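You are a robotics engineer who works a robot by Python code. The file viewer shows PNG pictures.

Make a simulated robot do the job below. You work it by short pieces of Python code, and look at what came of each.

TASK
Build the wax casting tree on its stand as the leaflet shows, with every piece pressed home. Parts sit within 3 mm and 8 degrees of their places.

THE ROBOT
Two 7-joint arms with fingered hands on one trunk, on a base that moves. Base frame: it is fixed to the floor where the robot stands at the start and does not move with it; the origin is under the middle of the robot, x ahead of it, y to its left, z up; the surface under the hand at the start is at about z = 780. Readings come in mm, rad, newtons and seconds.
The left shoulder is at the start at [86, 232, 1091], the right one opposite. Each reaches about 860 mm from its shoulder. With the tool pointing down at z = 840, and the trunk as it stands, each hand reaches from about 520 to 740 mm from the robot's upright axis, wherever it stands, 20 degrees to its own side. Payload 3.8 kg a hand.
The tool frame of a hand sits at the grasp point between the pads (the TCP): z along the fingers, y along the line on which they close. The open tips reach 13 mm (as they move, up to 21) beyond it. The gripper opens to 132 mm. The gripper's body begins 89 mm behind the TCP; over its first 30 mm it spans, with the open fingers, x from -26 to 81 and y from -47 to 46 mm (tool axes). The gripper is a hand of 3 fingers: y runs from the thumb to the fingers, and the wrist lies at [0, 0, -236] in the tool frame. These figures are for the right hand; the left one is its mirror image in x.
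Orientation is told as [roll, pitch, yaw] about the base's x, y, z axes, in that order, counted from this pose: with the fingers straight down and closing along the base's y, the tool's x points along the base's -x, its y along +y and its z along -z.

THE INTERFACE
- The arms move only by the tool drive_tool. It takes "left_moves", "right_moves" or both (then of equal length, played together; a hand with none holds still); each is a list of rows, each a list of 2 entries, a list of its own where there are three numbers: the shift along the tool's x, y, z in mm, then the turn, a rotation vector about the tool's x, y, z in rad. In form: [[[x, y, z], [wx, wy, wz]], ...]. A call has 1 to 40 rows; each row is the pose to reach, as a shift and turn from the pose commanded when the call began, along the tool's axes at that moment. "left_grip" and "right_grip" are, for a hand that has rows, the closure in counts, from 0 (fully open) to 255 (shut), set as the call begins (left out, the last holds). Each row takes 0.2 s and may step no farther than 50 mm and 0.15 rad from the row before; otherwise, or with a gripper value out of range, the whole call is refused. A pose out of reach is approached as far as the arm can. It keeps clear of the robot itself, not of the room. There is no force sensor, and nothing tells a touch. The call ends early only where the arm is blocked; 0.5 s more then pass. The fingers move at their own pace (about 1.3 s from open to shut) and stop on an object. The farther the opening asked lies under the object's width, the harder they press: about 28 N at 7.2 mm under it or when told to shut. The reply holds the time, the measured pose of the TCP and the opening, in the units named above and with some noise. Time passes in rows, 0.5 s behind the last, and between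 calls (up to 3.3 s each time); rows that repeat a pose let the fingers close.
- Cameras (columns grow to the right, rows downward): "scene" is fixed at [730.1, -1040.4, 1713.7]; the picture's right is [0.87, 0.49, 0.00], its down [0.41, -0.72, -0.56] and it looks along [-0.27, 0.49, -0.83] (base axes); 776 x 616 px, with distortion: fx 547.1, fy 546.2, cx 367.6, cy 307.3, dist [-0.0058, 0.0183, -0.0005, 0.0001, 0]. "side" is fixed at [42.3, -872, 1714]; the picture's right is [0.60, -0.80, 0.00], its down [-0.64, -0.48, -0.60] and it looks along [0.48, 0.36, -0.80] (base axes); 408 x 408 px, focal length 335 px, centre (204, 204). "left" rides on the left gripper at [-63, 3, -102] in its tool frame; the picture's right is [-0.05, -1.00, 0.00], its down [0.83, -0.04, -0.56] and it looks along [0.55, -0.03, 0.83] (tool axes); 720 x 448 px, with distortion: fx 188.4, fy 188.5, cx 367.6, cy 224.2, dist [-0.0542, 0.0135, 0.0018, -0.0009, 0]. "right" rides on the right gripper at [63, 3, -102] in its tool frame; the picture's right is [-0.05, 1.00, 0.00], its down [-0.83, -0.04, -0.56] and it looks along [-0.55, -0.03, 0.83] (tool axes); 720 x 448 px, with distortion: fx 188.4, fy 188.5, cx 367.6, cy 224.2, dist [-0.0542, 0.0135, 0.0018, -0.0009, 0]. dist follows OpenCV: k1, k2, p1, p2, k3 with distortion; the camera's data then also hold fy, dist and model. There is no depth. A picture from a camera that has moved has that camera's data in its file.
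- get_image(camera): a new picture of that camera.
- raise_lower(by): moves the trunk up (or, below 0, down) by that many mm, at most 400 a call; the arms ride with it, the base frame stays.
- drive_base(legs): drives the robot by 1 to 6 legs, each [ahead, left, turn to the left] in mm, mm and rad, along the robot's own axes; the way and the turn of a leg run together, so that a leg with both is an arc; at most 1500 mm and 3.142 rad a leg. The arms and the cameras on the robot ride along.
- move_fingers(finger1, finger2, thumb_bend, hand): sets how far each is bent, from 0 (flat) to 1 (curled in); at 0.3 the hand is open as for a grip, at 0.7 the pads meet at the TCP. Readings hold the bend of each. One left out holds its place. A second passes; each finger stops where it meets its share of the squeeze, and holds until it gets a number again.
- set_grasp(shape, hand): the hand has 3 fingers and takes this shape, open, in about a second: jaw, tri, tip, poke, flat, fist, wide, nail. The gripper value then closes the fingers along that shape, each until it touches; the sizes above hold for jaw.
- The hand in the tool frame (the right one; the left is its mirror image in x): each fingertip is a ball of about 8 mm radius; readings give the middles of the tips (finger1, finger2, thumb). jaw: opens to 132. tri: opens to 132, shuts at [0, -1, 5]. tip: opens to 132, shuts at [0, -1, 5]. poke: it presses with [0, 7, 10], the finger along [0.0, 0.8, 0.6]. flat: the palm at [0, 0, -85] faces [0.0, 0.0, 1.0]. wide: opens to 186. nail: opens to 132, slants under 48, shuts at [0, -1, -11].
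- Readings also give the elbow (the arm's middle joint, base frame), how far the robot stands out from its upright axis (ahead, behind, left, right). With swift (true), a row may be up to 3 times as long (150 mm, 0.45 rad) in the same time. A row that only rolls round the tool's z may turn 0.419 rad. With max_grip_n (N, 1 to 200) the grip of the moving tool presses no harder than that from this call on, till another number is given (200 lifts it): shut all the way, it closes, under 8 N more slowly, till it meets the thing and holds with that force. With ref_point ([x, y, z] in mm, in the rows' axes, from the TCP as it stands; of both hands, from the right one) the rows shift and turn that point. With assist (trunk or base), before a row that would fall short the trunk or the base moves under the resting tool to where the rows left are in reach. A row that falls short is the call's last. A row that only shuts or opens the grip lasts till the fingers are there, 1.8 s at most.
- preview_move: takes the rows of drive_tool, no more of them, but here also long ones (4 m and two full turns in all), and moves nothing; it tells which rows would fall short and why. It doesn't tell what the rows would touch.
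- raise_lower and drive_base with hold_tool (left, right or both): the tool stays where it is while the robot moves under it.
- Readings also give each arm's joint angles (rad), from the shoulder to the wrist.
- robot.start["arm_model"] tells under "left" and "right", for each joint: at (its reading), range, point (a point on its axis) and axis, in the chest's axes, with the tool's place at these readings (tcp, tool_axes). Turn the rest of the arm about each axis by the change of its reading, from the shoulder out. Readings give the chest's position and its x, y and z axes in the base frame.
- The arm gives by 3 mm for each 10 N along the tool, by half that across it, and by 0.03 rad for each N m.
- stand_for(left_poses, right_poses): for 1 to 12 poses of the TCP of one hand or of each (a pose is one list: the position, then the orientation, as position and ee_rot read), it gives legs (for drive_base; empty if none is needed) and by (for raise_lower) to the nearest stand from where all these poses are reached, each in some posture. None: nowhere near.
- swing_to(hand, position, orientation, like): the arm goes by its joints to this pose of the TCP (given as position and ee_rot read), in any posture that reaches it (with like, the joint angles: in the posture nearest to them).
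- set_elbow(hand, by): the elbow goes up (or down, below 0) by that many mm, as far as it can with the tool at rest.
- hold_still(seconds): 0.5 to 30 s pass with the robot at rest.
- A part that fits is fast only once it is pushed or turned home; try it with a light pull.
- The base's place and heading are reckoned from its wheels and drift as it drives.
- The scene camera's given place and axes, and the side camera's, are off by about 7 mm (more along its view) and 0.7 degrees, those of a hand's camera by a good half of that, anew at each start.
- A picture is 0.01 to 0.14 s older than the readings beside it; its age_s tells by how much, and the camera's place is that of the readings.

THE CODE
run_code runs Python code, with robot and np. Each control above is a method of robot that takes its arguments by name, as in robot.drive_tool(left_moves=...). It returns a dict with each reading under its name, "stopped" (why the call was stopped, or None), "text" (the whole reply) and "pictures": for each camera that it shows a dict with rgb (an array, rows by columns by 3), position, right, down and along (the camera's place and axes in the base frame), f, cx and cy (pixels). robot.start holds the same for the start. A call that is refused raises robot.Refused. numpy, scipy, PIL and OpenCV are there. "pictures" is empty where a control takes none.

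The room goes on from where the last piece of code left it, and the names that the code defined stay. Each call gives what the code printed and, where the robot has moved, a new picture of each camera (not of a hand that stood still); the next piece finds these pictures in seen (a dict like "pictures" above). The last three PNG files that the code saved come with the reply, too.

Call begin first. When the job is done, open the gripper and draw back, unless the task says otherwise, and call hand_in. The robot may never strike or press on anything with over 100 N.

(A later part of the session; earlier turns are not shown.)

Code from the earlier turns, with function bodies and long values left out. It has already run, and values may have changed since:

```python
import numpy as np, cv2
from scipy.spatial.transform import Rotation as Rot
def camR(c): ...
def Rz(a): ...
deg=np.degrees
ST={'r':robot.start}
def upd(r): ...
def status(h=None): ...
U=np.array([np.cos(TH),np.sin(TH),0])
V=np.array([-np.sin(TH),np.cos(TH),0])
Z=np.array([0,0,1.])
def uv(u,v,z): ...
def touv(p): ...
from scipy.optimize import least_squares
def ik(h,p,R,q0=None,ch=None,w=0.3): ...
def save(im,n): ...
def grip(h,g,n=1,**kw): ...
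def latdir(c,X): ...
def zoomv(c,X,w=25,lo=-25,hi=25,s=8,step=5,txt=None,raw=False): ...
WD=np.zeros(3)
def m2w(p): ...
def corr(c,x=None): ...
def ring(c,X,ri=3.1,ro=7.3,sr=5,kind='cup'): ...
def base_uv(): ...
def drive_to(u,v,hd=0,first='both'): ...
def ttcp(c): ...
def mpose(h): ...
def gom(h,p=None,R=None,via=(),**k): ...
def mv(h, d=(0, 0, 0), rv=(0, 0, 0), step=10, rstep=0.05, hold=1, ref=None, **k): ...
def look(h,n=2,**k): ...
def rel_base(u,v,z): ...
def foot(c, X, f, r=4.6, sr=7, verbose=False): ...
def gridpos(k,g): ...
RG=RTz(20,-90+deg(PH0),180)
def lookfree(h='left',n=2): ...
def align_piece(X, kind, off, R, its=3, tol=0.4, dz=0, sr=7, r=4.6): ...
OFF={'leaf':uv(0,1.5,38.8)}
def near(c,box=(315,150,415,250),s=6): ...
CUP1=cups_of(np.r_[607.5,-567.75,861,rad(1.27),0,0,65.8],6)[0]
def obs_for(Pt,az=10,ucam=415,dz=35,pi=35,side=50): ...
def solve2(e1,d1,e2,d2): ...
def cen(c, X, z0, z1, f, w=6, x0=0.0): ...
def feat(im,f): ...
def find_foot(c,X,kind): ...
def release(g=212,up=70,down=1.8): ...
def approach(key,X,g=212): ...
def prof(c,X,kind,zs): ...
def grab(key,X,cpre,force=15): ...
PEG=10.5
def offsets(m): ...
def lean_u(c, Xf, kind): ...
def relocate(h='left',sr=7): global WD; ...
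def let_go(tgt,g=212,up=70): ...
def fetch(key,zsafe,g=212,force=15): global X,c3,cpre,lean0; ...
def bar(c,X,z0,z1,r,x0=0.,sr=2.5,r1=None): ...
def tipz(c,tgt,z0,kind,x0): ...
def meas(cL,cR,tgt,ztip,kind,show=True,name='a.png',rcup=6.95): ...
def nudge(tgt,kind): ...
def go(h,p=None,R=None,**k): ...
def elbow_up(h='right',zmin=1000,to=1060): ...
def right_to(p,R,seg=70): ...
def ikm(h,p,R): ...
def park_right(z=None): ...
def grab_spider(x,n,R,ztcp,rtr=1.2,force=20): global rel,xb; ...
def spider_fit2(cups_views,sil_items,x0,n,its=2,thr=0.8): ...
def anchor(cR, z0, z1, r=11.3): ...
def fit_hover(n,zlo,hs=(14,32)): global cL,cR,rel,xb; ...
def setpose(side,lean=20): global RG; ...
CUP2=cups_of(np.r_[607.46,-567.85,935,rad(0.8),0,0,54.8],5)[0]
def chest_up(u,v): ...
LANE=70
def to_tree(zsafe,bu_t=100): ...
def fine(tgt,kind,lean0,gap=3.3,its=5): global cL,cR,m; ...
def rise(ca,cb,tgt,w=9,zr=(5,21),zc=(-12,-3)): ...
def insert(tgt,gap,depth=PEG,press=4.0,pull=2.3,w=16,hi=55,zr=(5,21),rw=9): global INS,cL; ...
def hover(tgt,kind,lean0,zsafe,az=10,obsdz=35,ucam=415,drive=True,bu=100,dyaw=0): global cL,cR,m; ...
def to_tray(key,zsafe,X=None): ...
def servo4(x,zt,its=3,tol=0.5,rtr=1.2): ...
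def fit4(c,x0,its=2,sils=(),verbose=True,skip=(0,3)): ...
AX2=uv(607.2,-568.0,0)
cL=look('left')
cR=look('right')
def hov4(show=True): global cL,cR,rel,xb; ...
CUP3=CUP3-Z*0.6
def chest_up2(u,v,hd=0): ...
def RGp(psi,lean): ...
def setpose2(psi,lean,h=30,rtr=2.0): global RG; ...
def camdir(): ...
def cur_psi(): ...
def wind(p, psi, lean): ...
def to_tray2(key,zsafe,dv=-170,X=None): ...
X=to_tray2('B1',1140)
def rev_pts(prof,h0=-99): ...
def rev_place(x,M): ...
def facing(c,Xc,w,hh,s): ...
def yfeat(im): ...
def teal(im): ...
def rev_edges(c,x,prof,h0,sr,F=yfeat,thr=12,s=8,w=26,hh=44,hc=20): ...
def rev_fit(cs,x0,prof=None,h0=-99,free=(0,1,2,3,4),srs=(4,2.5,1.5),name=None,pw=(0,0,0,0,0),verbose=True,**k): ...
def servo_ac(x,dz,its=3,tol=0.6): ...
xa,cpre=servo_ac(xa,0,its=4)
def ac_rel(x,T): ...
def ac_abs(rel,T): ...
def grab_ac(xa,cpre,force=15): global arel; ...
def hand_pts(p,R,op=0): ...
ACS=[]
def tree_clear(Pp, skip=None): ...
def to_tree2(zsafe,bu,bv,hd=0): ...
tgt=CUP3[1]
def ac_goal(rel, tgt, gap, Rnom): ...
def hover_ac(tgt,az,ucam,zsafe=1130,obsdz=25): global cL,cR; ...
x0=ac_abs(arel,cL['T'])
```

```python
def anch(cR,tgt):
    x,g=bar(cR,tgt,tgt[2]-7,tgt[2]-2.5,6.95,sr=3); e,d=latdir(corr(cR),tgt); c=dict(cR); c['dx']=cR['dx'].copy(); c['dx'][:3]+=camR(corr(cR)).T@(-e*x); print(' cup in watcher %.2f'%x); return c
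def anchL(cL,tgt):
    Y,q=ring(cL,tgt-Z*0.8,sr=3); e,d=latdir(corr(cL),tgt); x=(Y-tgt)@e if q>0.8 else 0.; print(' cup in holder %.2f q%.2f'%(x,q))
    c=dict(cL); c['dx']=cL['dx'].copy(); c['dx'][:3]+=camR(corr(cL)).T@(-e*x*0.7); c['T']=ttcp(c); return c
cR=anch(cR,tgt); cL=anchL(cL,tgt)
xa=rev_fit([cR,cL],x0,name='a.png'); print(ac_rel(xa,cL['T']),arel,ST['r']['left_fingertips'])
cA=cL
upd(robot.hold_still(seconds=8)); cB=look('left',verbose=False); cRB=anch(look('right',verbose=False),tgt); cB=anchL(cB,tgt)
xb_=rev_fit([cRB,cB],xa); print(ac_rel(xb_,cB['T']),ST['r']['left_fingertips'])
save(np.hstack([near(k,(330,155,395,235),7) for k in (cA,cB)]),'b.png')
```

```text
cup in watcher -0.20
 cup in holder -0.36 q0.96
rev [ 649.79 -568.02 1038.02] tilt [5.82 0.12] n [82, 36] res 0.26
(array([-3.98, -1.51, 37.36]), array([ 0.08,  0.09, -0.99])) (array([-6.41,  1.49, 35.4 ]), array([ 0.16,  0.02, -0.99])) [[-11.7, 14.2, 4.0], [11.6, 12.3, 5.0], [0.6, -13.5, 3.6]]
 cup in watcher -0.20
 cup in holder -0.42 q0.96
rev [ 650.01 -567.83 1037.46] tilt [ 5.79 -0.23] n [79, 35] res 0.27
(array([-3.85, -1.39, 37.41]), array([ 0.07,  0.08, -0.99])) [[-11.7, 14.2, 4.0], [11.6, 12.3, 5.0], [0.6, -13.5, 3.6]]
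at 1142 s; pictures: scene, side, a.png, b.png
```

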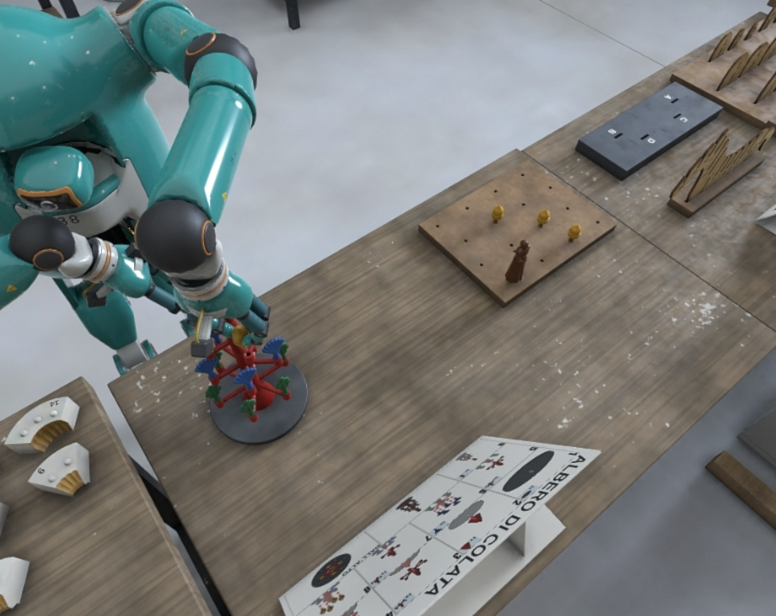

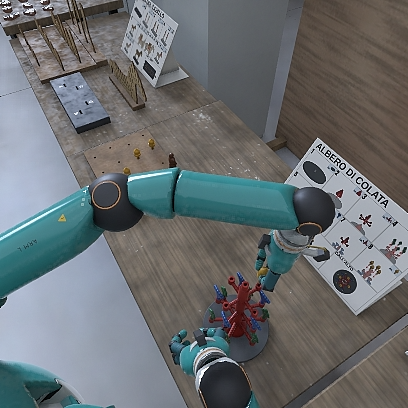

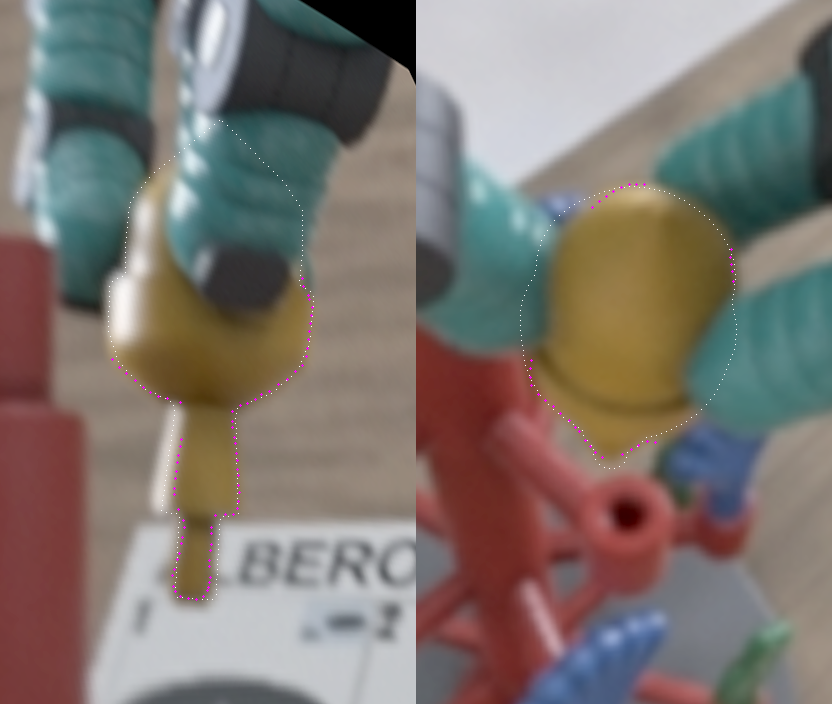

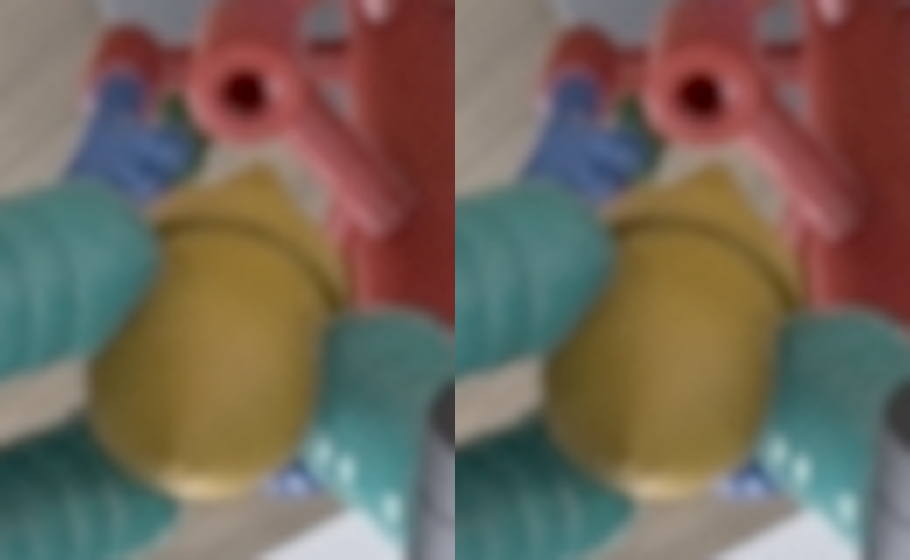

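```python
def ac_move(xa,T,tgt,gap,k=1.0,rot=True,**kw):
    global arel
    arel=ac_rel(xa,T)
    if rot: tp,R=ac_goal(arel,tgt,gap,T[1])
    else: R=T[1]; tp=tgt+Z*gap-R@(arel[0]-arel[1]*PEG)
    cl=tree_clear(hand_pts(tp-Z*(gap+PEG),R,2)); assert min(cl.values())>3,cl
    er=Rot.from_matrix(R@T[1].T).as_rotvec(); print(' move',touv(tp-T[0]),deg(touv(er)),'clear',min(cl.values()))
    mv('left',(tp-T[0])*k,er*k,step=4,rstep=0.03,hold=2,**kw)
def ac_meas(tgt,name='a.png'):
    global cL,cR,xa,arel,aerr,agap,atilt
    cL=anchL(look('left',verbose=False),tgt); cR=anch(look('right',verbose=False),tgt)
    xa=rev_fit([cR,cL],ac_abs(arel,cL['T']),name=name,srs=(3.5,2,1.5)); arel=ac_rel(xa,cL['T'])
    tip=rev_place(xa,np.array([0,0,-PEG])); eR,_=latdir(corr(cR),tgt); eL,_=latdir(corr(cL),tgt)
    pR,_=bar(cR,tgt,tip[2]+2,tip[2]+7,2.5,x0=(tip-tgt)@eR,sr=1.6)
    aerr=np.linalg.norm((tip-tgt)[:2]); agap=tip[2]-tgt[2]; atilt=deg(np.linalg.norm(xa[3:5]))
    print(' tip off',touv(tip-tgt),'across watcher %.2f (bar %.2f) across holder %.2f'%((tip-tgt)@eR,pR,(tip-tgt)@eL))
ac_move((xa+xb_)/2,cB['T'],tgt,8)
ac_meas(tgt)
save(np.hstack([zoomv(cR,tgt,20,-15,60,9),zoomv(cL,tgt,20,-15,60,9)]),'b.png')
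```

```text
move [-2.06  1.11 -9.83] [-0.06 -5.8   0.  ] clear 12.1
 cup in holder -0.48 q0.96
 cup in watcher -0.30
rev [ 651.76 -567.29 1028.31] tilt [-0.14 -0.33] n [79, 42] res 0.25
 tip off [ 0.16 -0.37  8.41] across watcher 0.40 (bar 0.10) across holder -0.12
at 1143 s; pictures: scene, left, side, a.png, b.png
```

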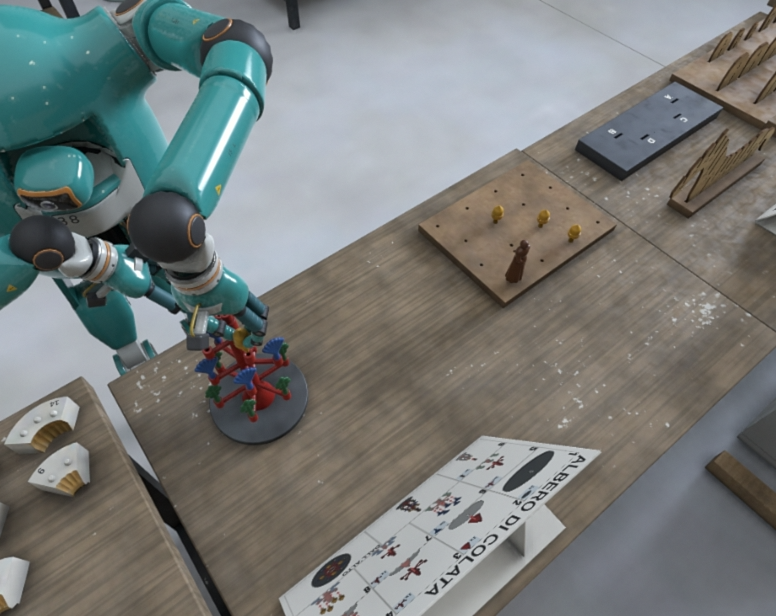

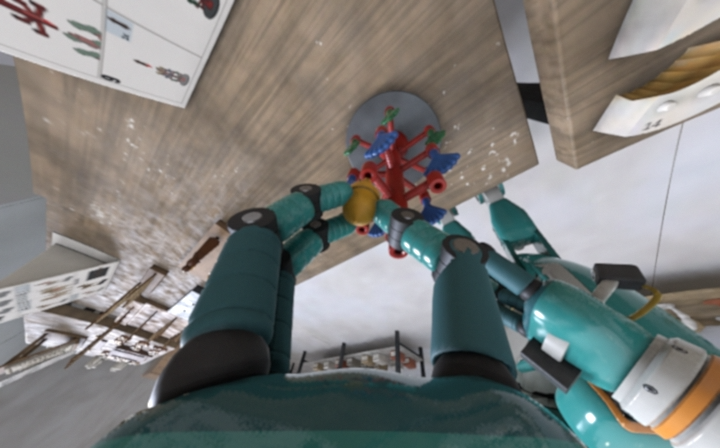

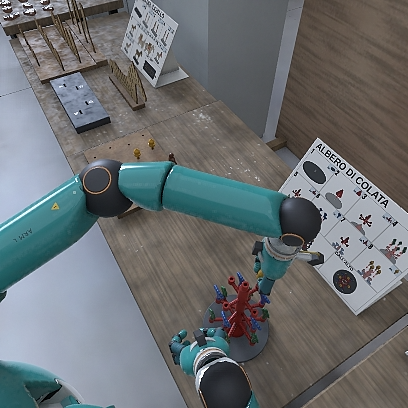

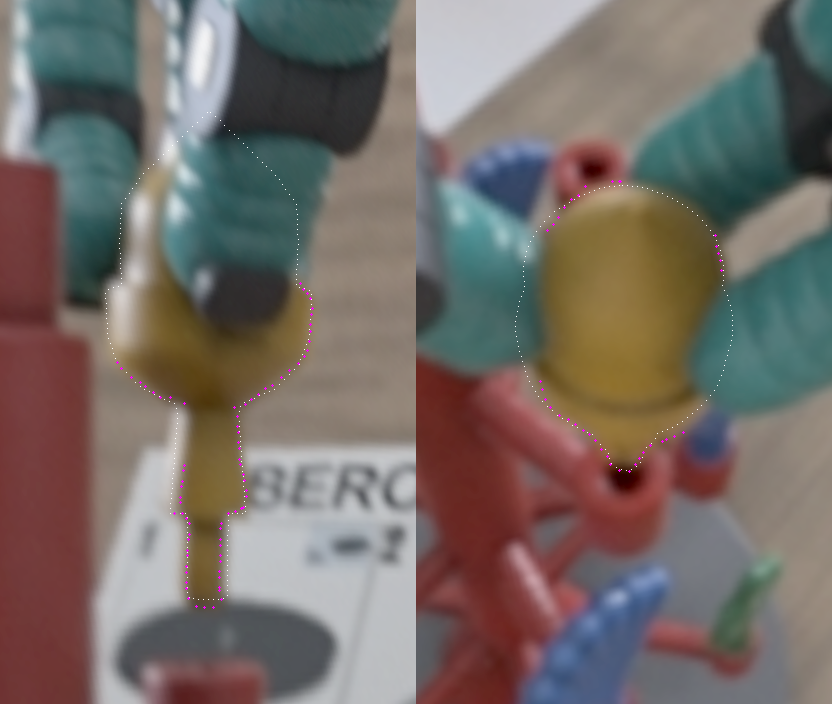

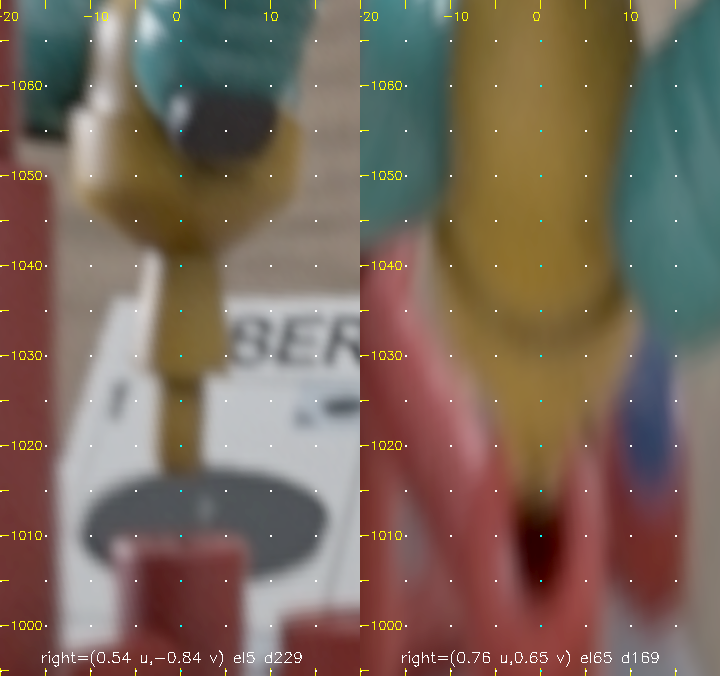

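```python
LASTL=[0.]
def anchL(cL,tgt):
    Y,q=ring(cL,tgt-Z*0.8,sr=3); e,d=latdir(corr(cL),tgt)
    if q>0.9: LASTL[0]=(Y-tgt)@e
    print(' cup in holder %.2f q%.2f'%(LASTL[0],q))
    c=dict(cL); c['dx']=cL['dx'].copy(); c['dx'][:3]+=camR(corr(cL)).T@(-e*LASTL[0]*0.7); c['T']=ttcp(c); return c
LASTL[0]=-0.45
def ac_fine(tgt,its=4):
    for i in range(its):
        ac_move(xa,cL['T'],tgt,3.5,k=0.9,rot=atilt>1.2); ac_meas(tgt)
        if aerr<0.55 and agap<5 and atilt<1.8: break
def ac_insert(tgt,**k):
    global cL
    cL=look('left',verbose=False)
    return insert(tgt,agap,**k)
ac_fine(tgt)
if aerr<0.7: ok=ac_insert(tgt); print(ok)
```

```text
move [-0.16  0.37 -4.91] [0. 0. 0.] clear 12.3
 cup in holder -0.45 q0.88
 cup in watcher -0.20
rev [ 652.45 -566.01 1023.71] tilt [-0.79 -0.93] n [79, 37] res 0.32
 tip off [0.97 1.01 3.81] across watcher -0.33 (bar -0.43) across holder 1.40
 move [-0.3  -0.23 -0.27] [-0.93  0.79 -0.  ] clear 12.6
 cup in holder -0.45 q0.90
 cup in watcher -0.20
rev [ 652.13 -566.62 1023.5 ] tilt [-0.33 -0.28] n [78, 39] res 0.35
 tip off [0.57 0.28 3.6 ] across watcher 0.06 (bar -0.04) across holder 0.61
 move [-0.57 -0.28 -0.1 ] [0. 0. 0.] clear 12.4
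 cup in holder -0.45 q0.90
 cup in watcher -0.20
rev [ 651.88 -567.06 1023.38] tilt [-0.56 -0.65] n [77, 42] res 0.30
 tip off [ 0.36 -0.09  3.48] across watcher 0.27 (bar 0.17) across holder 0.20
pressed: in 10.5 load 4.0
pulled: hand rose 1.0 load -1.3 piece rose -0.63 (cup -1.13)
pressed again: in 10.2 load 4.2
cmd:lag(du,dv) 4.7:0.7(-1.0,0.5) 7.4:-0.5(0.1,0.2) 9.0:-0.0(0.3,0.3) 12.2:-0.4(0.0,0.6) 15.6:2.0(0.2,0.7) 17.7:3.8(0.1,0.3) 13.3:-0.3(-0.3,0.7) 11.5:-1.5(-0.6,0.6) 17.7:4.0(-0.0,0.6) OK
True
at 1160 s; pictures: scene, left, side, a.png, c.png
```

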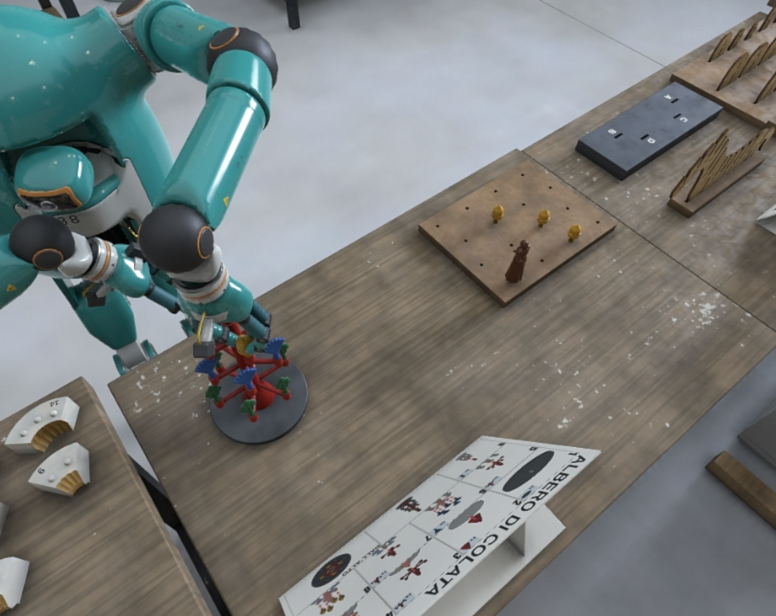

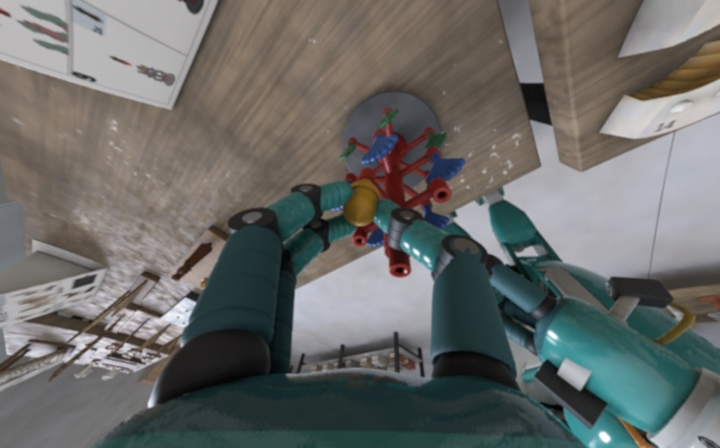

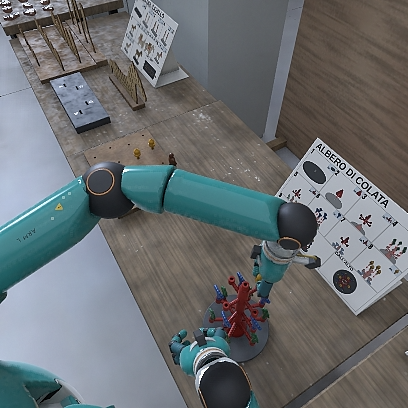

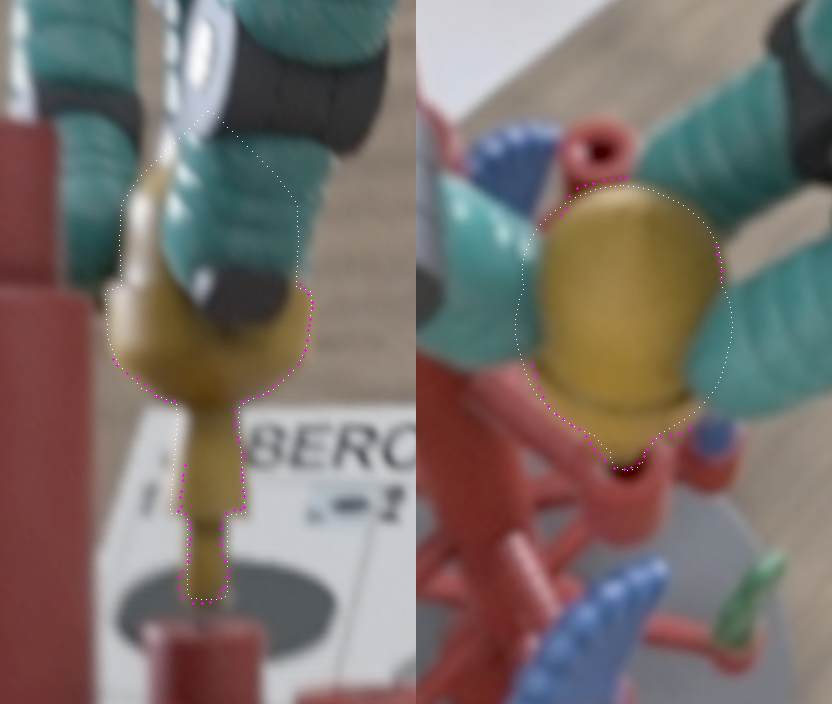

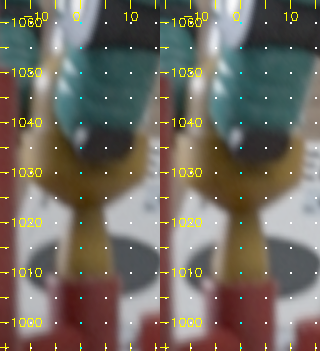

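```python
let_go(tgt,g=194,up=60); ACS.append(tgt)
def fetch_ac(key,dv=-170):
    global X,xa,cpre
    X=to_tray2(key,1140,dv); grip('left',190)
    gom('left',X+OFF['acorn']+Z*90,RG,step=30); gom('left',X+OFF['acorn']+Z*45,RG,step=15,hold=2)
    c=lookfree(); xa=rev_fit([c],[*touv(X),0,0],h0=0,free=(0,1),srs=(12,8,5,3,1.5),name='a.png'); print('expected',touv(X)); return c
def take_ac():
    global xa,cpre
    xa,c=servo_ac(xa,42,its=2,tol=0.9)
    mv('left',uv(*xa[:3])+OFF['acorn']-c['T'][0],step=10,hold=2)
    xa,cpre=servo_ac(xa,0,its=3,tol=0.7); grab_ac(xa,cpre)
setpose2(180,12,h=33)
print(tree_clear(hand_pts(CUP3[0]+OFF['acorn'],RG,2)),tree_clear(hand_pts(CUP3[0]+OFF['acorn'],RG,10)))
c=fetch_ac('B2'); status('left')
```

```text
{'trunk': 15.6, 'cup3': 22.8, 'fan': 46.3, 'leaf': 115.5, 'acorn': 16.8} {'trunk': 19.7, 'cup3': 25.9, 'fan': 48.2, 'leaf': 115.9, 'acorn': 14.6}
  short by [ 0.61 -1.5   3.4 ] 0.0 
  short by [-1.7 -2.  -1.5] 0.3843666611553064 
base [ 75.4  -95.81   0.56]
  short by [-2.35 -1.2  -2.6 ] 0.2883767505497044 
rev [550.45  72.09 802.4 ] tilt [0. 0.] n [81] res 0.24
expected [549.87  72.18 802.4 ]
left [528.2 -75.6 882.2] rot deg [   0.23   11.92 -106.97] open 32.8 q [ 1.63  0.79 -1.65  1.6   1.56 -1.39  1.16] elb [ 445.7  152.9 1220.2]
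t 1180.4 base [29.5, -83.7, -0.311] chest [9.0, -77.6, 1183.9] trunk [-482.0, -1.0] out [537.0, 280.0, 427.0, 532.0]
at 1180 s; pictures: scene, right, left, side, c.png, a.png
```

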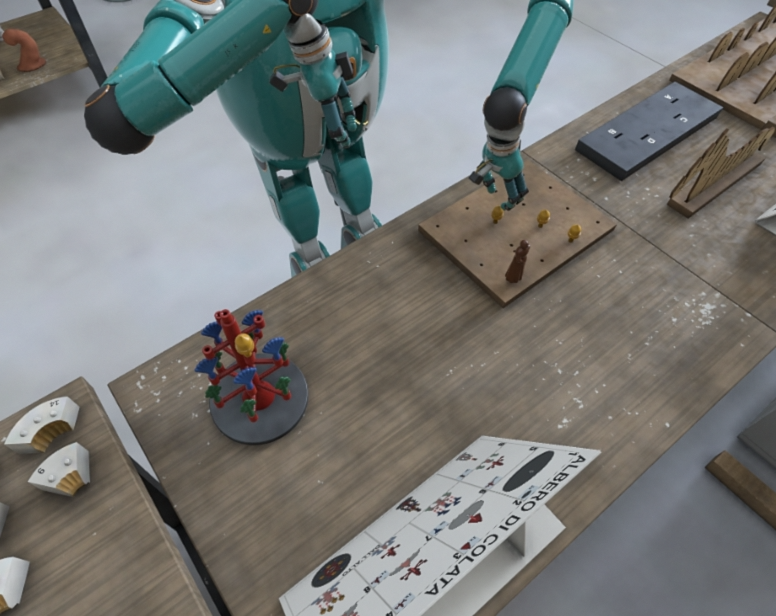

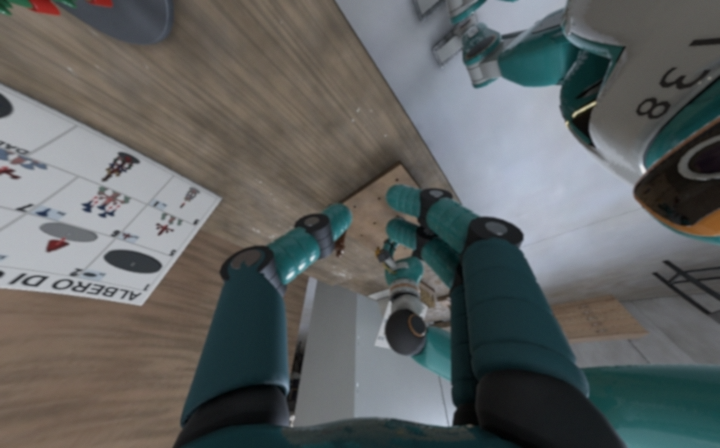

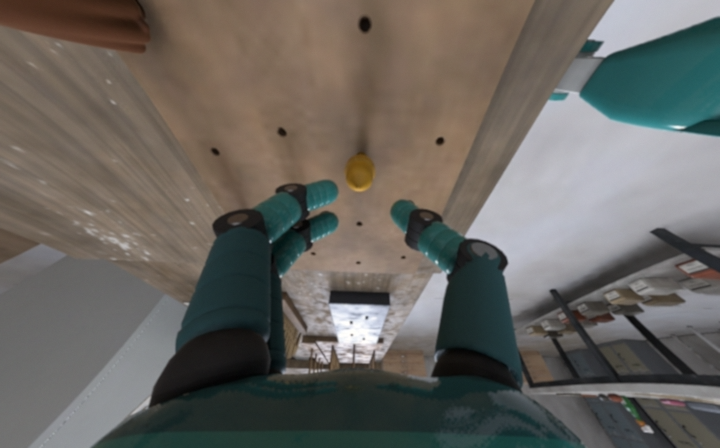

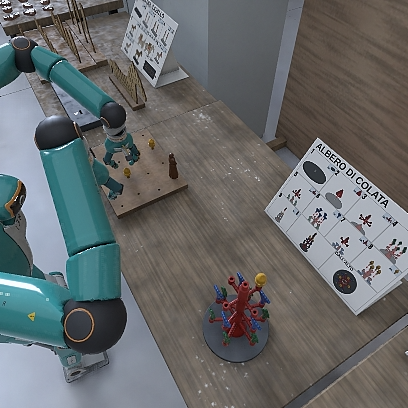

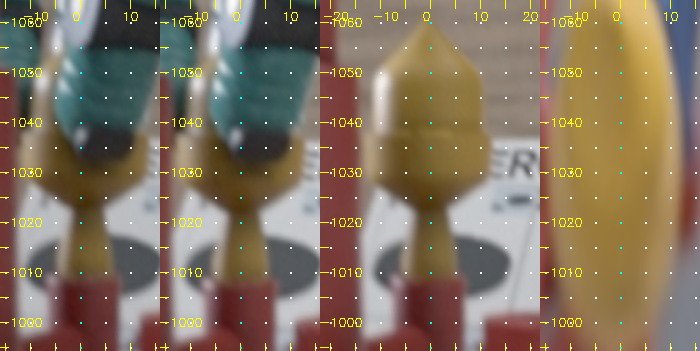

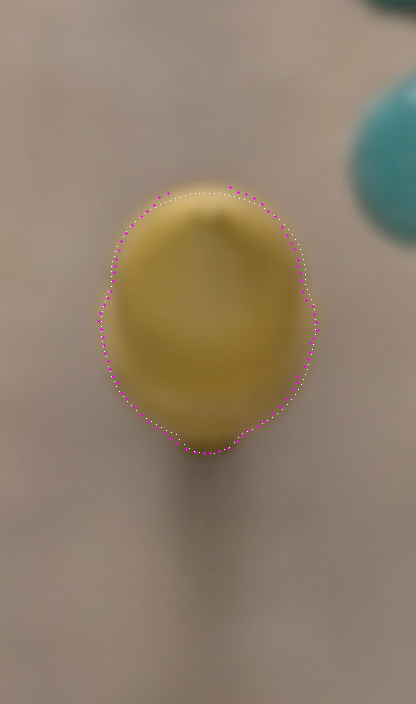

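```python
APROF=np.array([(-10.5,2.2),(-10,2.5),(-0.01,2.5),(0,4.7),(12.5,3.6),(13.8,3.8),(19.8,12.2),(28.6,12.4),(29,10.8),(40.5,10.8),(51.3,0.3)])
setpose2(180,12,h=36)
take_ac()
```

```text
acorn [550.27  71.99] err tool [ 0.96  2.06 -2.33] deg [ 0.11  0.21 -0.06]
 acorn [552.64  72.38] err tool [-0.6   0.26 -0.23] deg [ 0.07  0.29 -0.07]
 acorn [551.53  73.48] err tool [ 0.93 -0.8   2.12] deg [ 0.1   0.22 -0.05]
 acorn [551.45  71.54] err tool [-0.52 -0.47 -2.18] deg [ 0.17  0.27 -0.1 ]
 acorn [552.1   71.91] err tool [-0.21  0.2   1.22] deg [ 0.15  0.39 -0.07]
closed 11.8 [[-12.1, 14.0, 5.4], [11.3, 13.1, 4.8], [-0.1, -15.1, 4.4]]
rev [550.74  75.08 797.8 ] tilt [-0.49  0.51] n [55] res 0.11
lifted [-0.41  0.39 29.93] 11.8 [[-12.1, 14.0, 5.4], [11.3, 13.1, 4.8], [-0.1, -15.1, 4.4]]
rev [548.59  78.29 827.71] tilt [ 1.63 -4.28] n [55] res 0.18
(array([-2.13, -0.49, 46.41]), array([ 0.13,  0.03, -0.99]))
at 1189 s; pictures: scene, left, side, a.png, b.png
```

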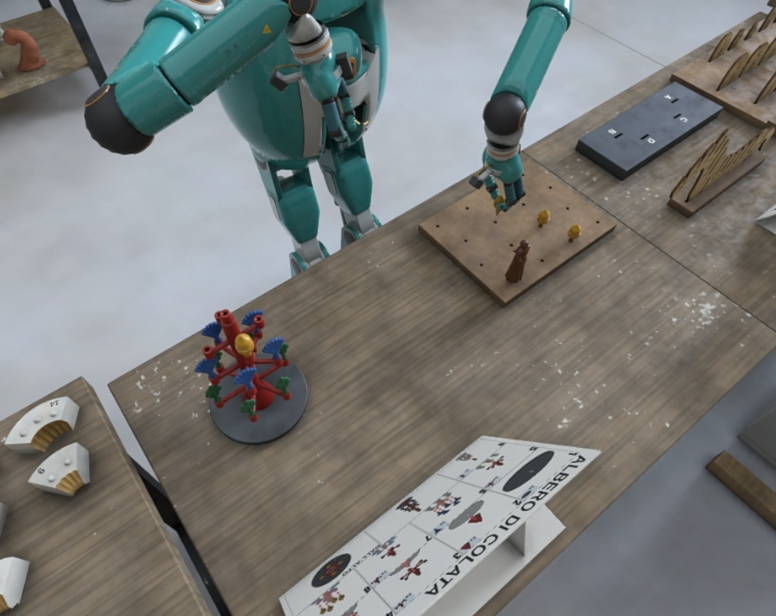

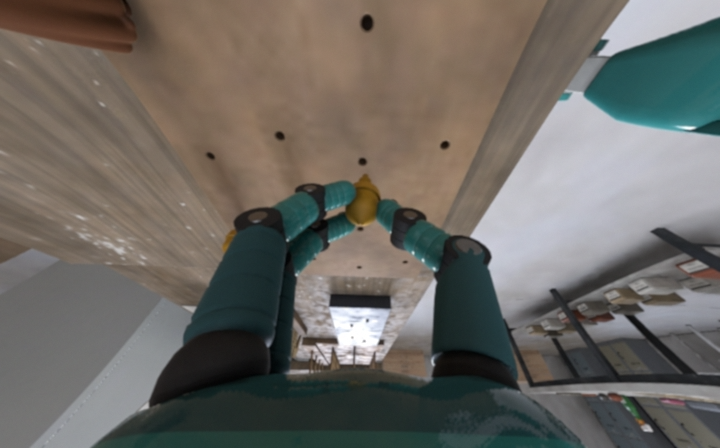

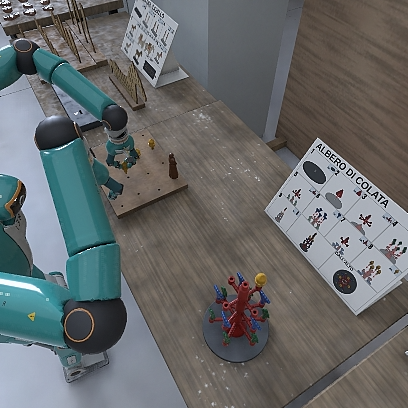

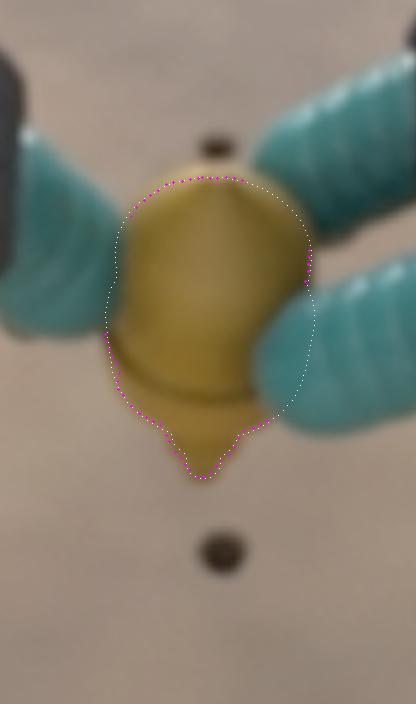

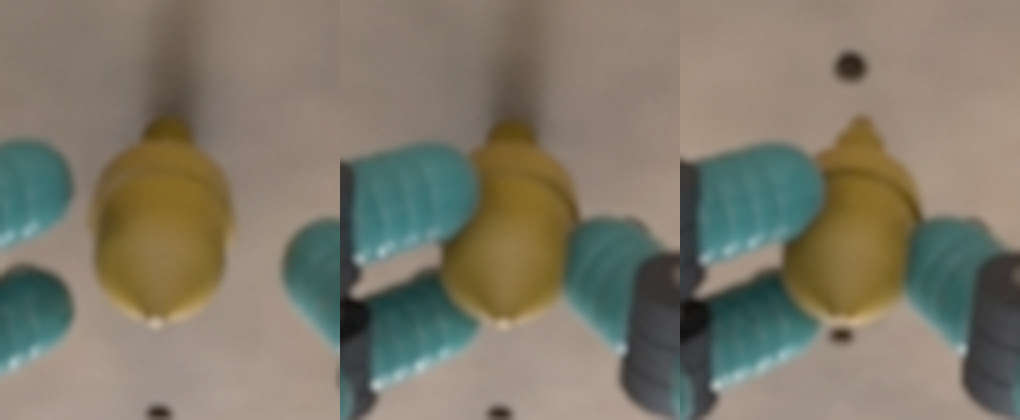

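```python
def refit_hand():
    global arel
    c=lookfree(); x0=ac_abs(arel,c['T']); x0[:3]=touv(c['T'][0]-OFF['acorn']); x0[3:]=0
    x=rev_fit([c],x0,free=(0,1,3,4),pw=(0,0,0,15,15)); arel=ac_rel(x,c['T']); print(arel)
def grab_ac(xa,cpre,force=15):
    global arel
    arel=ac_rel(xa,cpre['T'])
    r=grip('left',255,max_grip_n=force); r=upd(robot.hold_still(seconds=0.5)); print('closed',r['left_opening'],r['left_fingertips'])
    c1=lookfree(); mv('left',Z*8,step=2,hold=0); mv('left',Z*22,step=5); c3=lookfree(); print('lifted',touv(c3['T'][0]-c1['T'][0]),ST['r']['left_opening'],ST['r']['left_fingertips'])
    refit_hand(); save(np.hstack([near(k,(320,145,405,250),4) for k in (cpre,c1,c3)]),'b.png')
refit_hand()
tgt=CUP3[0]; LASTL[0]=0
to_tree2(1140,100,-660); refit_hand()
for az,uc in ((10,430),(15,440),(5,420)):
    p,Ro=obs_for(tgt,az,uc,25); print(az,uc,touv(p),tree_clear(hand_pts(p,Ro,3)),ikm('right',p,Ro))
hover_ac(tgt,12,430)
ac_meas(tgt)
```

```text
rev [548.87  74.71 833.14] tilt [ 2.96 -7.1 ] n [45] res 0.34
(array([-4.51, -0.28, 40.34]), array([ 0.08,  0.05, -1.  ]))
base [  94.79 -655.55    0.85]
rev [ 575.48 -517.86 1100.18] tilt [ 1.23 -7.92] n [42] res 0.36
(array([-4.33,  0.17, 40.39]), array([ 0.07,  0.02, -1.  ]))
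10 430 [ 487.65 -549.8   986.98] {'trunk': 73.9, 'cup3': 34.6, 'fan': 29.9, 'leaf': 67.6, 'acorn': 117.1} ([1.6, 0.64, -1.33, 2.04, 1.12, -1.05, -0.76], np.float64(0.0), np.float64(0.48))
15 440 [ 489.25 -558.83  986.98] {'trunk': 71.0, 'cup3': 32.1, 'fan': 26.9, 'leaf': 68.4, 'acorn': 113.4} ([1.55, 0.68, -1.29, 2.03, 1.18, -1.02, -0.92], np.float64(0.0), np.float64(0.48))
5 420 [ 485.61 -540.18  986.98] {'trunk': 78.0, 'cup3': 38.6, 'fan': 34.3, 'leaf': 67.5, 'acorn': 121.6} ([1.65, 0.6, -1.37, 2.04, 1.07, -1.08, -0.59], np.float64(0.0), np.float64(0.48))
  short by [-2.07 -3.3   2.1 ] 0.6899307214328471 
relocate: coarse [-2.95 -3.48] shift [-4.14 -5.01 -0.26] mrad [  0.77  -2.03 -10.32] sd 0.25
relocate: coarse [0.93 0.43] shift [-0.05  0.03 -0.27] mrad [ 0.65 -2.15 -1.07] sd 0.25
Traceback (most recent call last):
  File "code126", line 16, in <module>
    hover_ac(tgt,12,430)
    ~~~~~~~~^^^^^^^^^^^^
  File "code120", line 10, in hover_ac
    assert min(tree_clear(hand_pts(p,Ro,3)).values())>35
           ^^^^^^^^^^^^^^^^^^^^^^^^^^^^^^^^^^^^^^^^^^^^^
AssertionError
at 1200 s; pictures: scene, right, left, side
```

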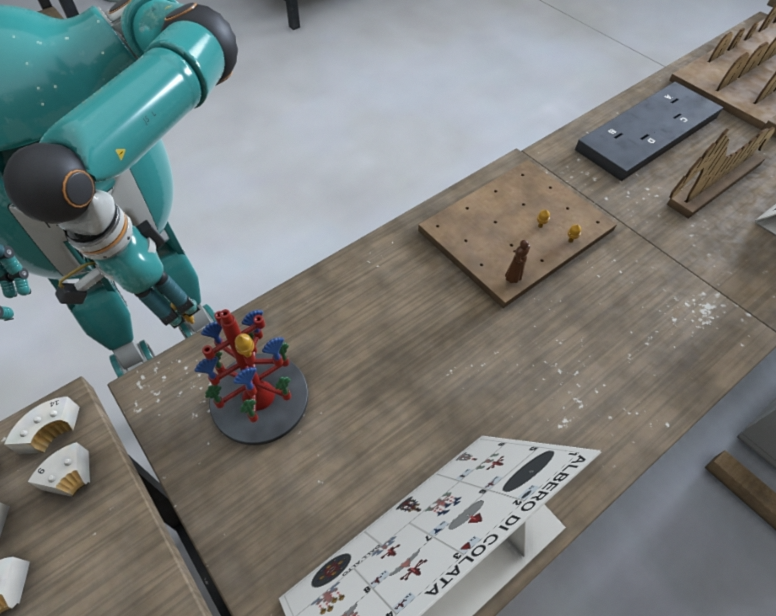

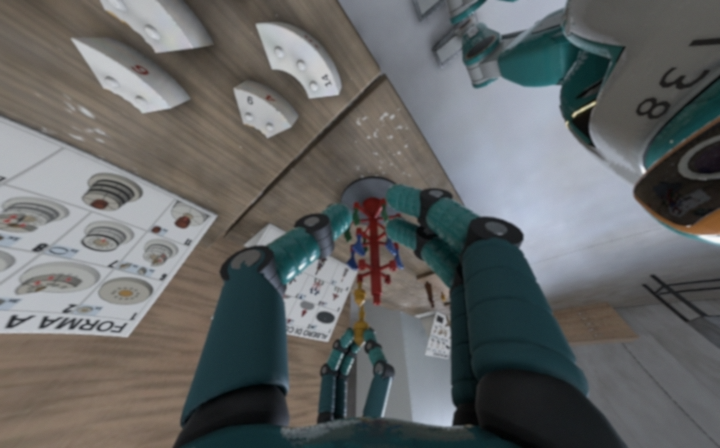

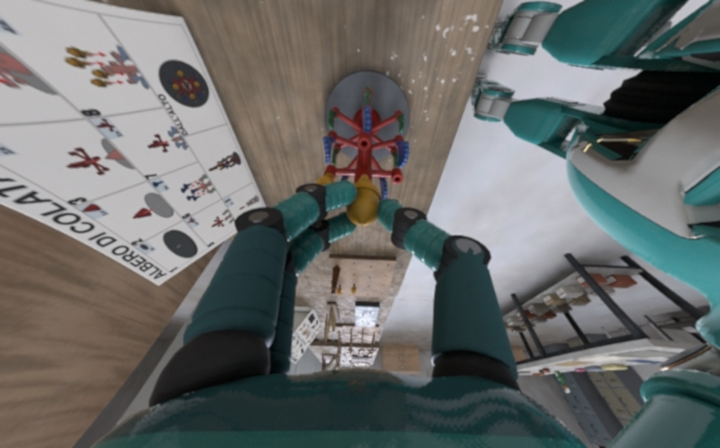

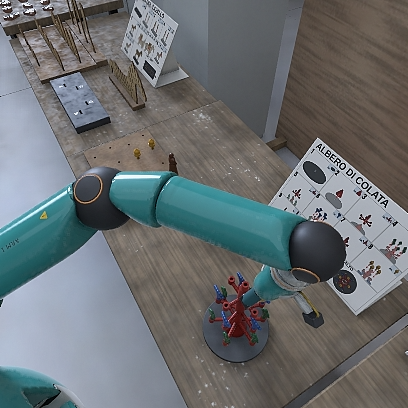

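```python
hover_ac(tgt,10,405)
ac_meas(tgt)
save(np.hstack([zoomv(cR,tgt,20,-15,70,8),zoomv(cL,tgt,20,-15,70,8)]),'b.png')
```

```text
relocate: coarse [-0.05 -2.03] shift [-1.24 -1.91 -1.02] mrad [-0.11 -2.44  0.33] sd 0.25
relocate: coarse [ 1.11 -0.07] shift [-0.12  0.14 -1.01] mrad [-0.42 -2.7  -0.08] sd 0.25
reg left 277 77 med 0.33 dx [-0.06  0.18  1.3  -0.75 -1.09 -0.94] sd 0.17
reg right 88 26 med 0.42 dx [-0.55 -0.03  2.09 -2.32  0.87 -0.34] sd 0.36
 cup in holder -0.98 q0.96
 cup in watcher 0.20
rev [ 612.19 -609.53 1036.14] tilt [-1.12  3.42] n [86, 40] res 0.32
 tip off [ 3.65  1.98 16.26] across watcher -1.43 (bar -1.93) across holder 3.71
at 1207 s; pictures: scene, right, left, side, a.png, b.png
```

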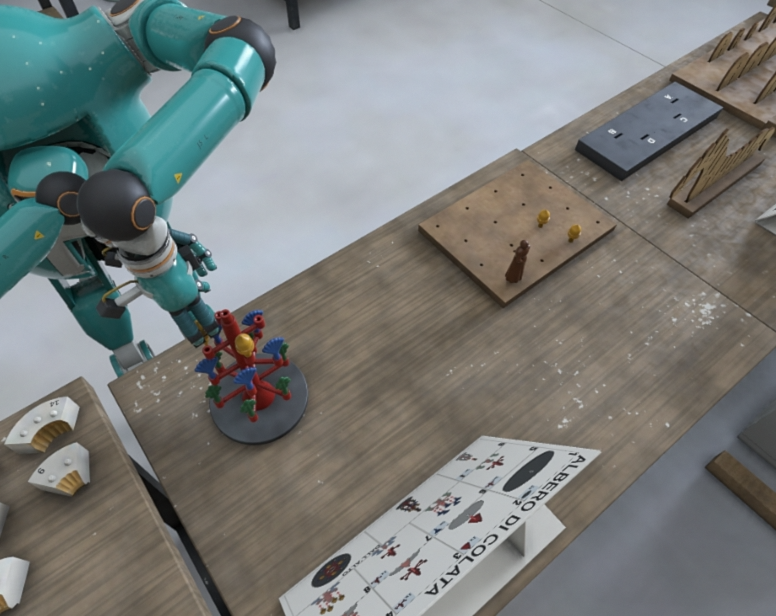

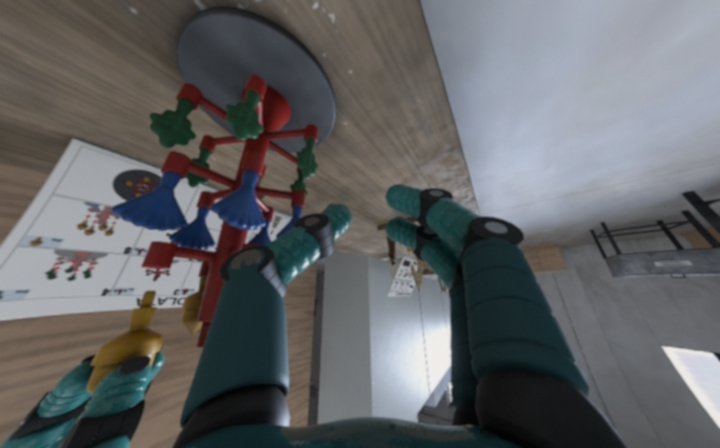

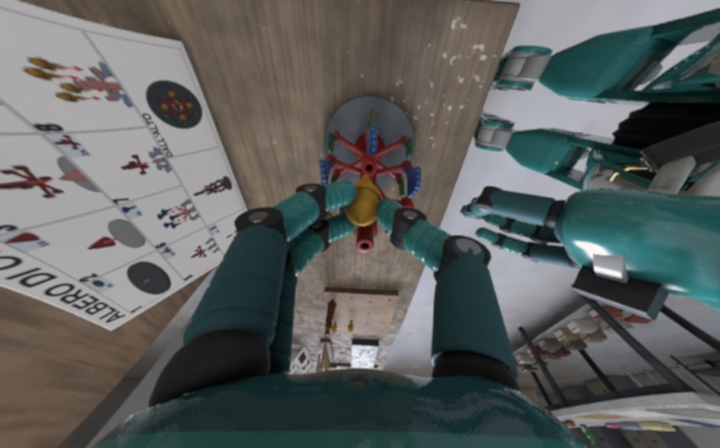

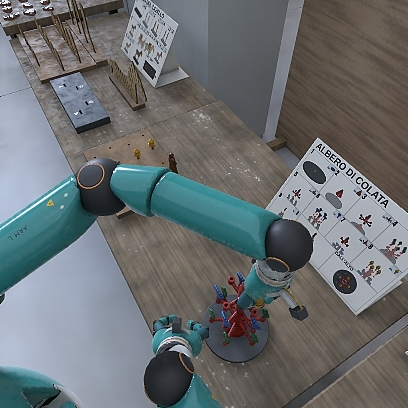

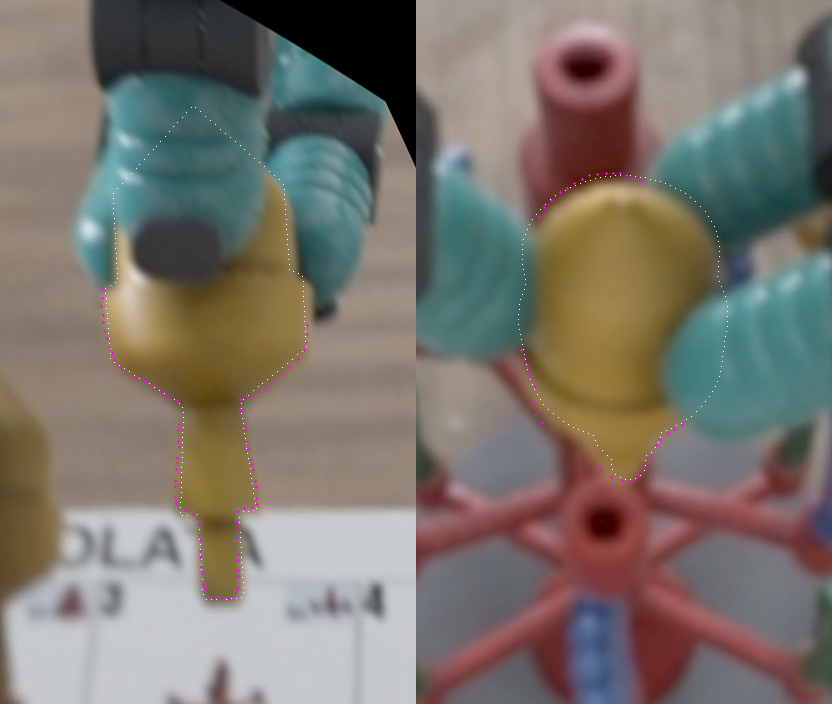

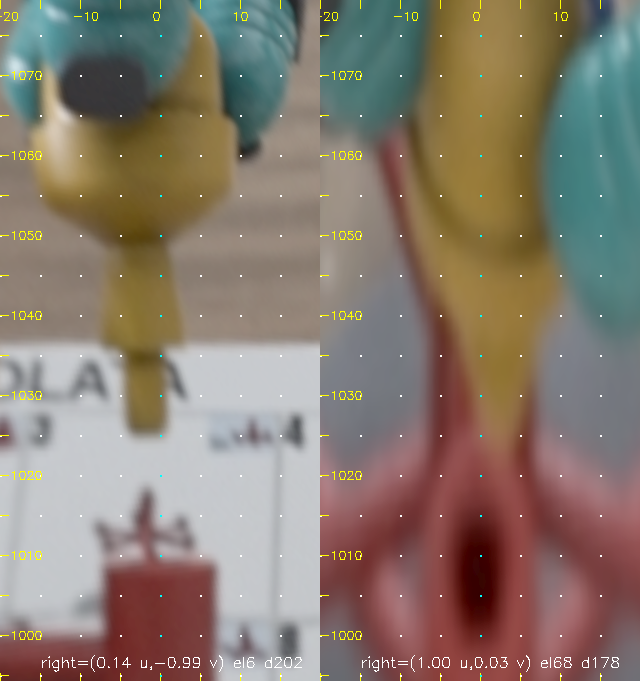

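```python
def rev_fit2(cR,cL,x0,prof=None,srs=(3.5,2.2,2.0),name=None,h0=-99,**k):
    prof=APROF if prof is None else prof; x=np.array(x0,float); cs=[cR,cL]; nu=np.zeros(4)
    for sr in srs:
        E=[rev_edges(c,x,prof,h0,sr,**k) for c in cs]
        def f(y):
            r=[((pj(rev_place(y,o[:,:3]))-o[:,3:5])*o[:,5:7]).sum(1)/8 for o,pj,_,_ in E]; o=E[1][0]
            return np.r_[r[0]+y[5],r[1]+y[6]+o[:,6]*(y[7]+y[8]*(o[:,4]-352)/150),y[5:]*[1,1.5,.3,.3]]
        s_=least_squares(f,np.r_[x,nu],loss='soft_l1',f_scale=0.3,x_scale=[1,1,1,.03,.03,1,1,1,1]); x=s_.x[:5]; nu=s_.x[5:]
    print('rev',x[:3],'tilt',deg(x[3:5]),'n',[len(e[0]) for e in E],'nu',nu,'res %.2f'%np.median(np.abs(s_.fun)))
    if name: rev_fit(cs,x,prof,h0,free=(2,),srs=(1.5,),pw=(0,0,100,0,0),name=name,verbose=False,**k)
    return x
def ac_meas(tgt,name='a.png',new=True):
    global cL,cR,xa,arel,aerr,agap,atilt,atip
    if new: cL=anchL(look('left',verbose=False),tgt); cR=anch(look('right',verbose=False),tgt)
    xa=rev_fit2(cR,cL,ac_abs(arel,cL['T']),name=name)
    tip=rev_place(xa,np.array([0,0,-PEG])); eR,_=latdir(corr(cR),tgt); eL,_=latdir(corr(cL),tgt)
    pR,_=bar(cR,tgt,tip[2]+2,tip[2]+7,2.5,x0=(tip-tgt)@eR,sr=1.6); pL=cen(cL,tgt,tip[2]+0.5,tip[2]+4,'yellow2',7,x0=(tip-tgt)@eL)[0]
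    print(' across watcher %.2f (bar %.2f) across holder %.2f (cen %.2f)'%((tip-tgt)@eR,pR,(tip-tgt)@eL,pL))
    dR=np.clip(pR-(tip-tgt)@eR,-.8,.8)*0.5; dL=np.clip(pL-(tip-tgt)@eL,-.8,.8)*0.5; d=solve2(eL,dL,eR,dR); xa[:3]+=touv(d); tip=tip+d; arel=ac_rel(xa,cL['T'])
    aerr=np.linalg.norm((tip-tgt)[:2]); agap=tip[2]-tgt[2]; atilt=deg(np.linalg.norm(xa[3:5])); print(' tip off',touv(tip-tgt))
ac_meas(tgt,new=False)
ac_move(xa,cL['T'],tgt,8); ac_meas(tgt)
save(np.hstack([zoomv(cR,tgt,20,-15,60,9),zoomv(cL,tgt,20,-15,60,9)]),'b.png')
```

```text
rev [ 611.33 -609.56 1036.23] tilt [0.47 3.17] n [87, 43] nu [ 0.15 -0.    0.72  0.82] res 0.35
 across watcher -1.62 (bar -1.92) across holder 2.56 (cen 2.76)
 tip off [ 2.59  2.17 16.34]
 move [-3.   -4.96 -8.36] [ 3.17 -0.47 -0.  ] clear 16.5
 cup in holder -1.29 q0.93
 cup in watcher 0.20
rev [ 609.13 -612.75 1028.11] tilt [0.29 0.5 ] n [88, 49] nu [ 0.07 -0.6   1.12  1.78] res 0.28
 across watcher 0.74 (bar 0.64) across holder 0.34 (cen 0.69)
 tip off [ 0.5  -0.63  8.21]
at 1209 s; pictures: scene, left, side, a.png, b.png
```

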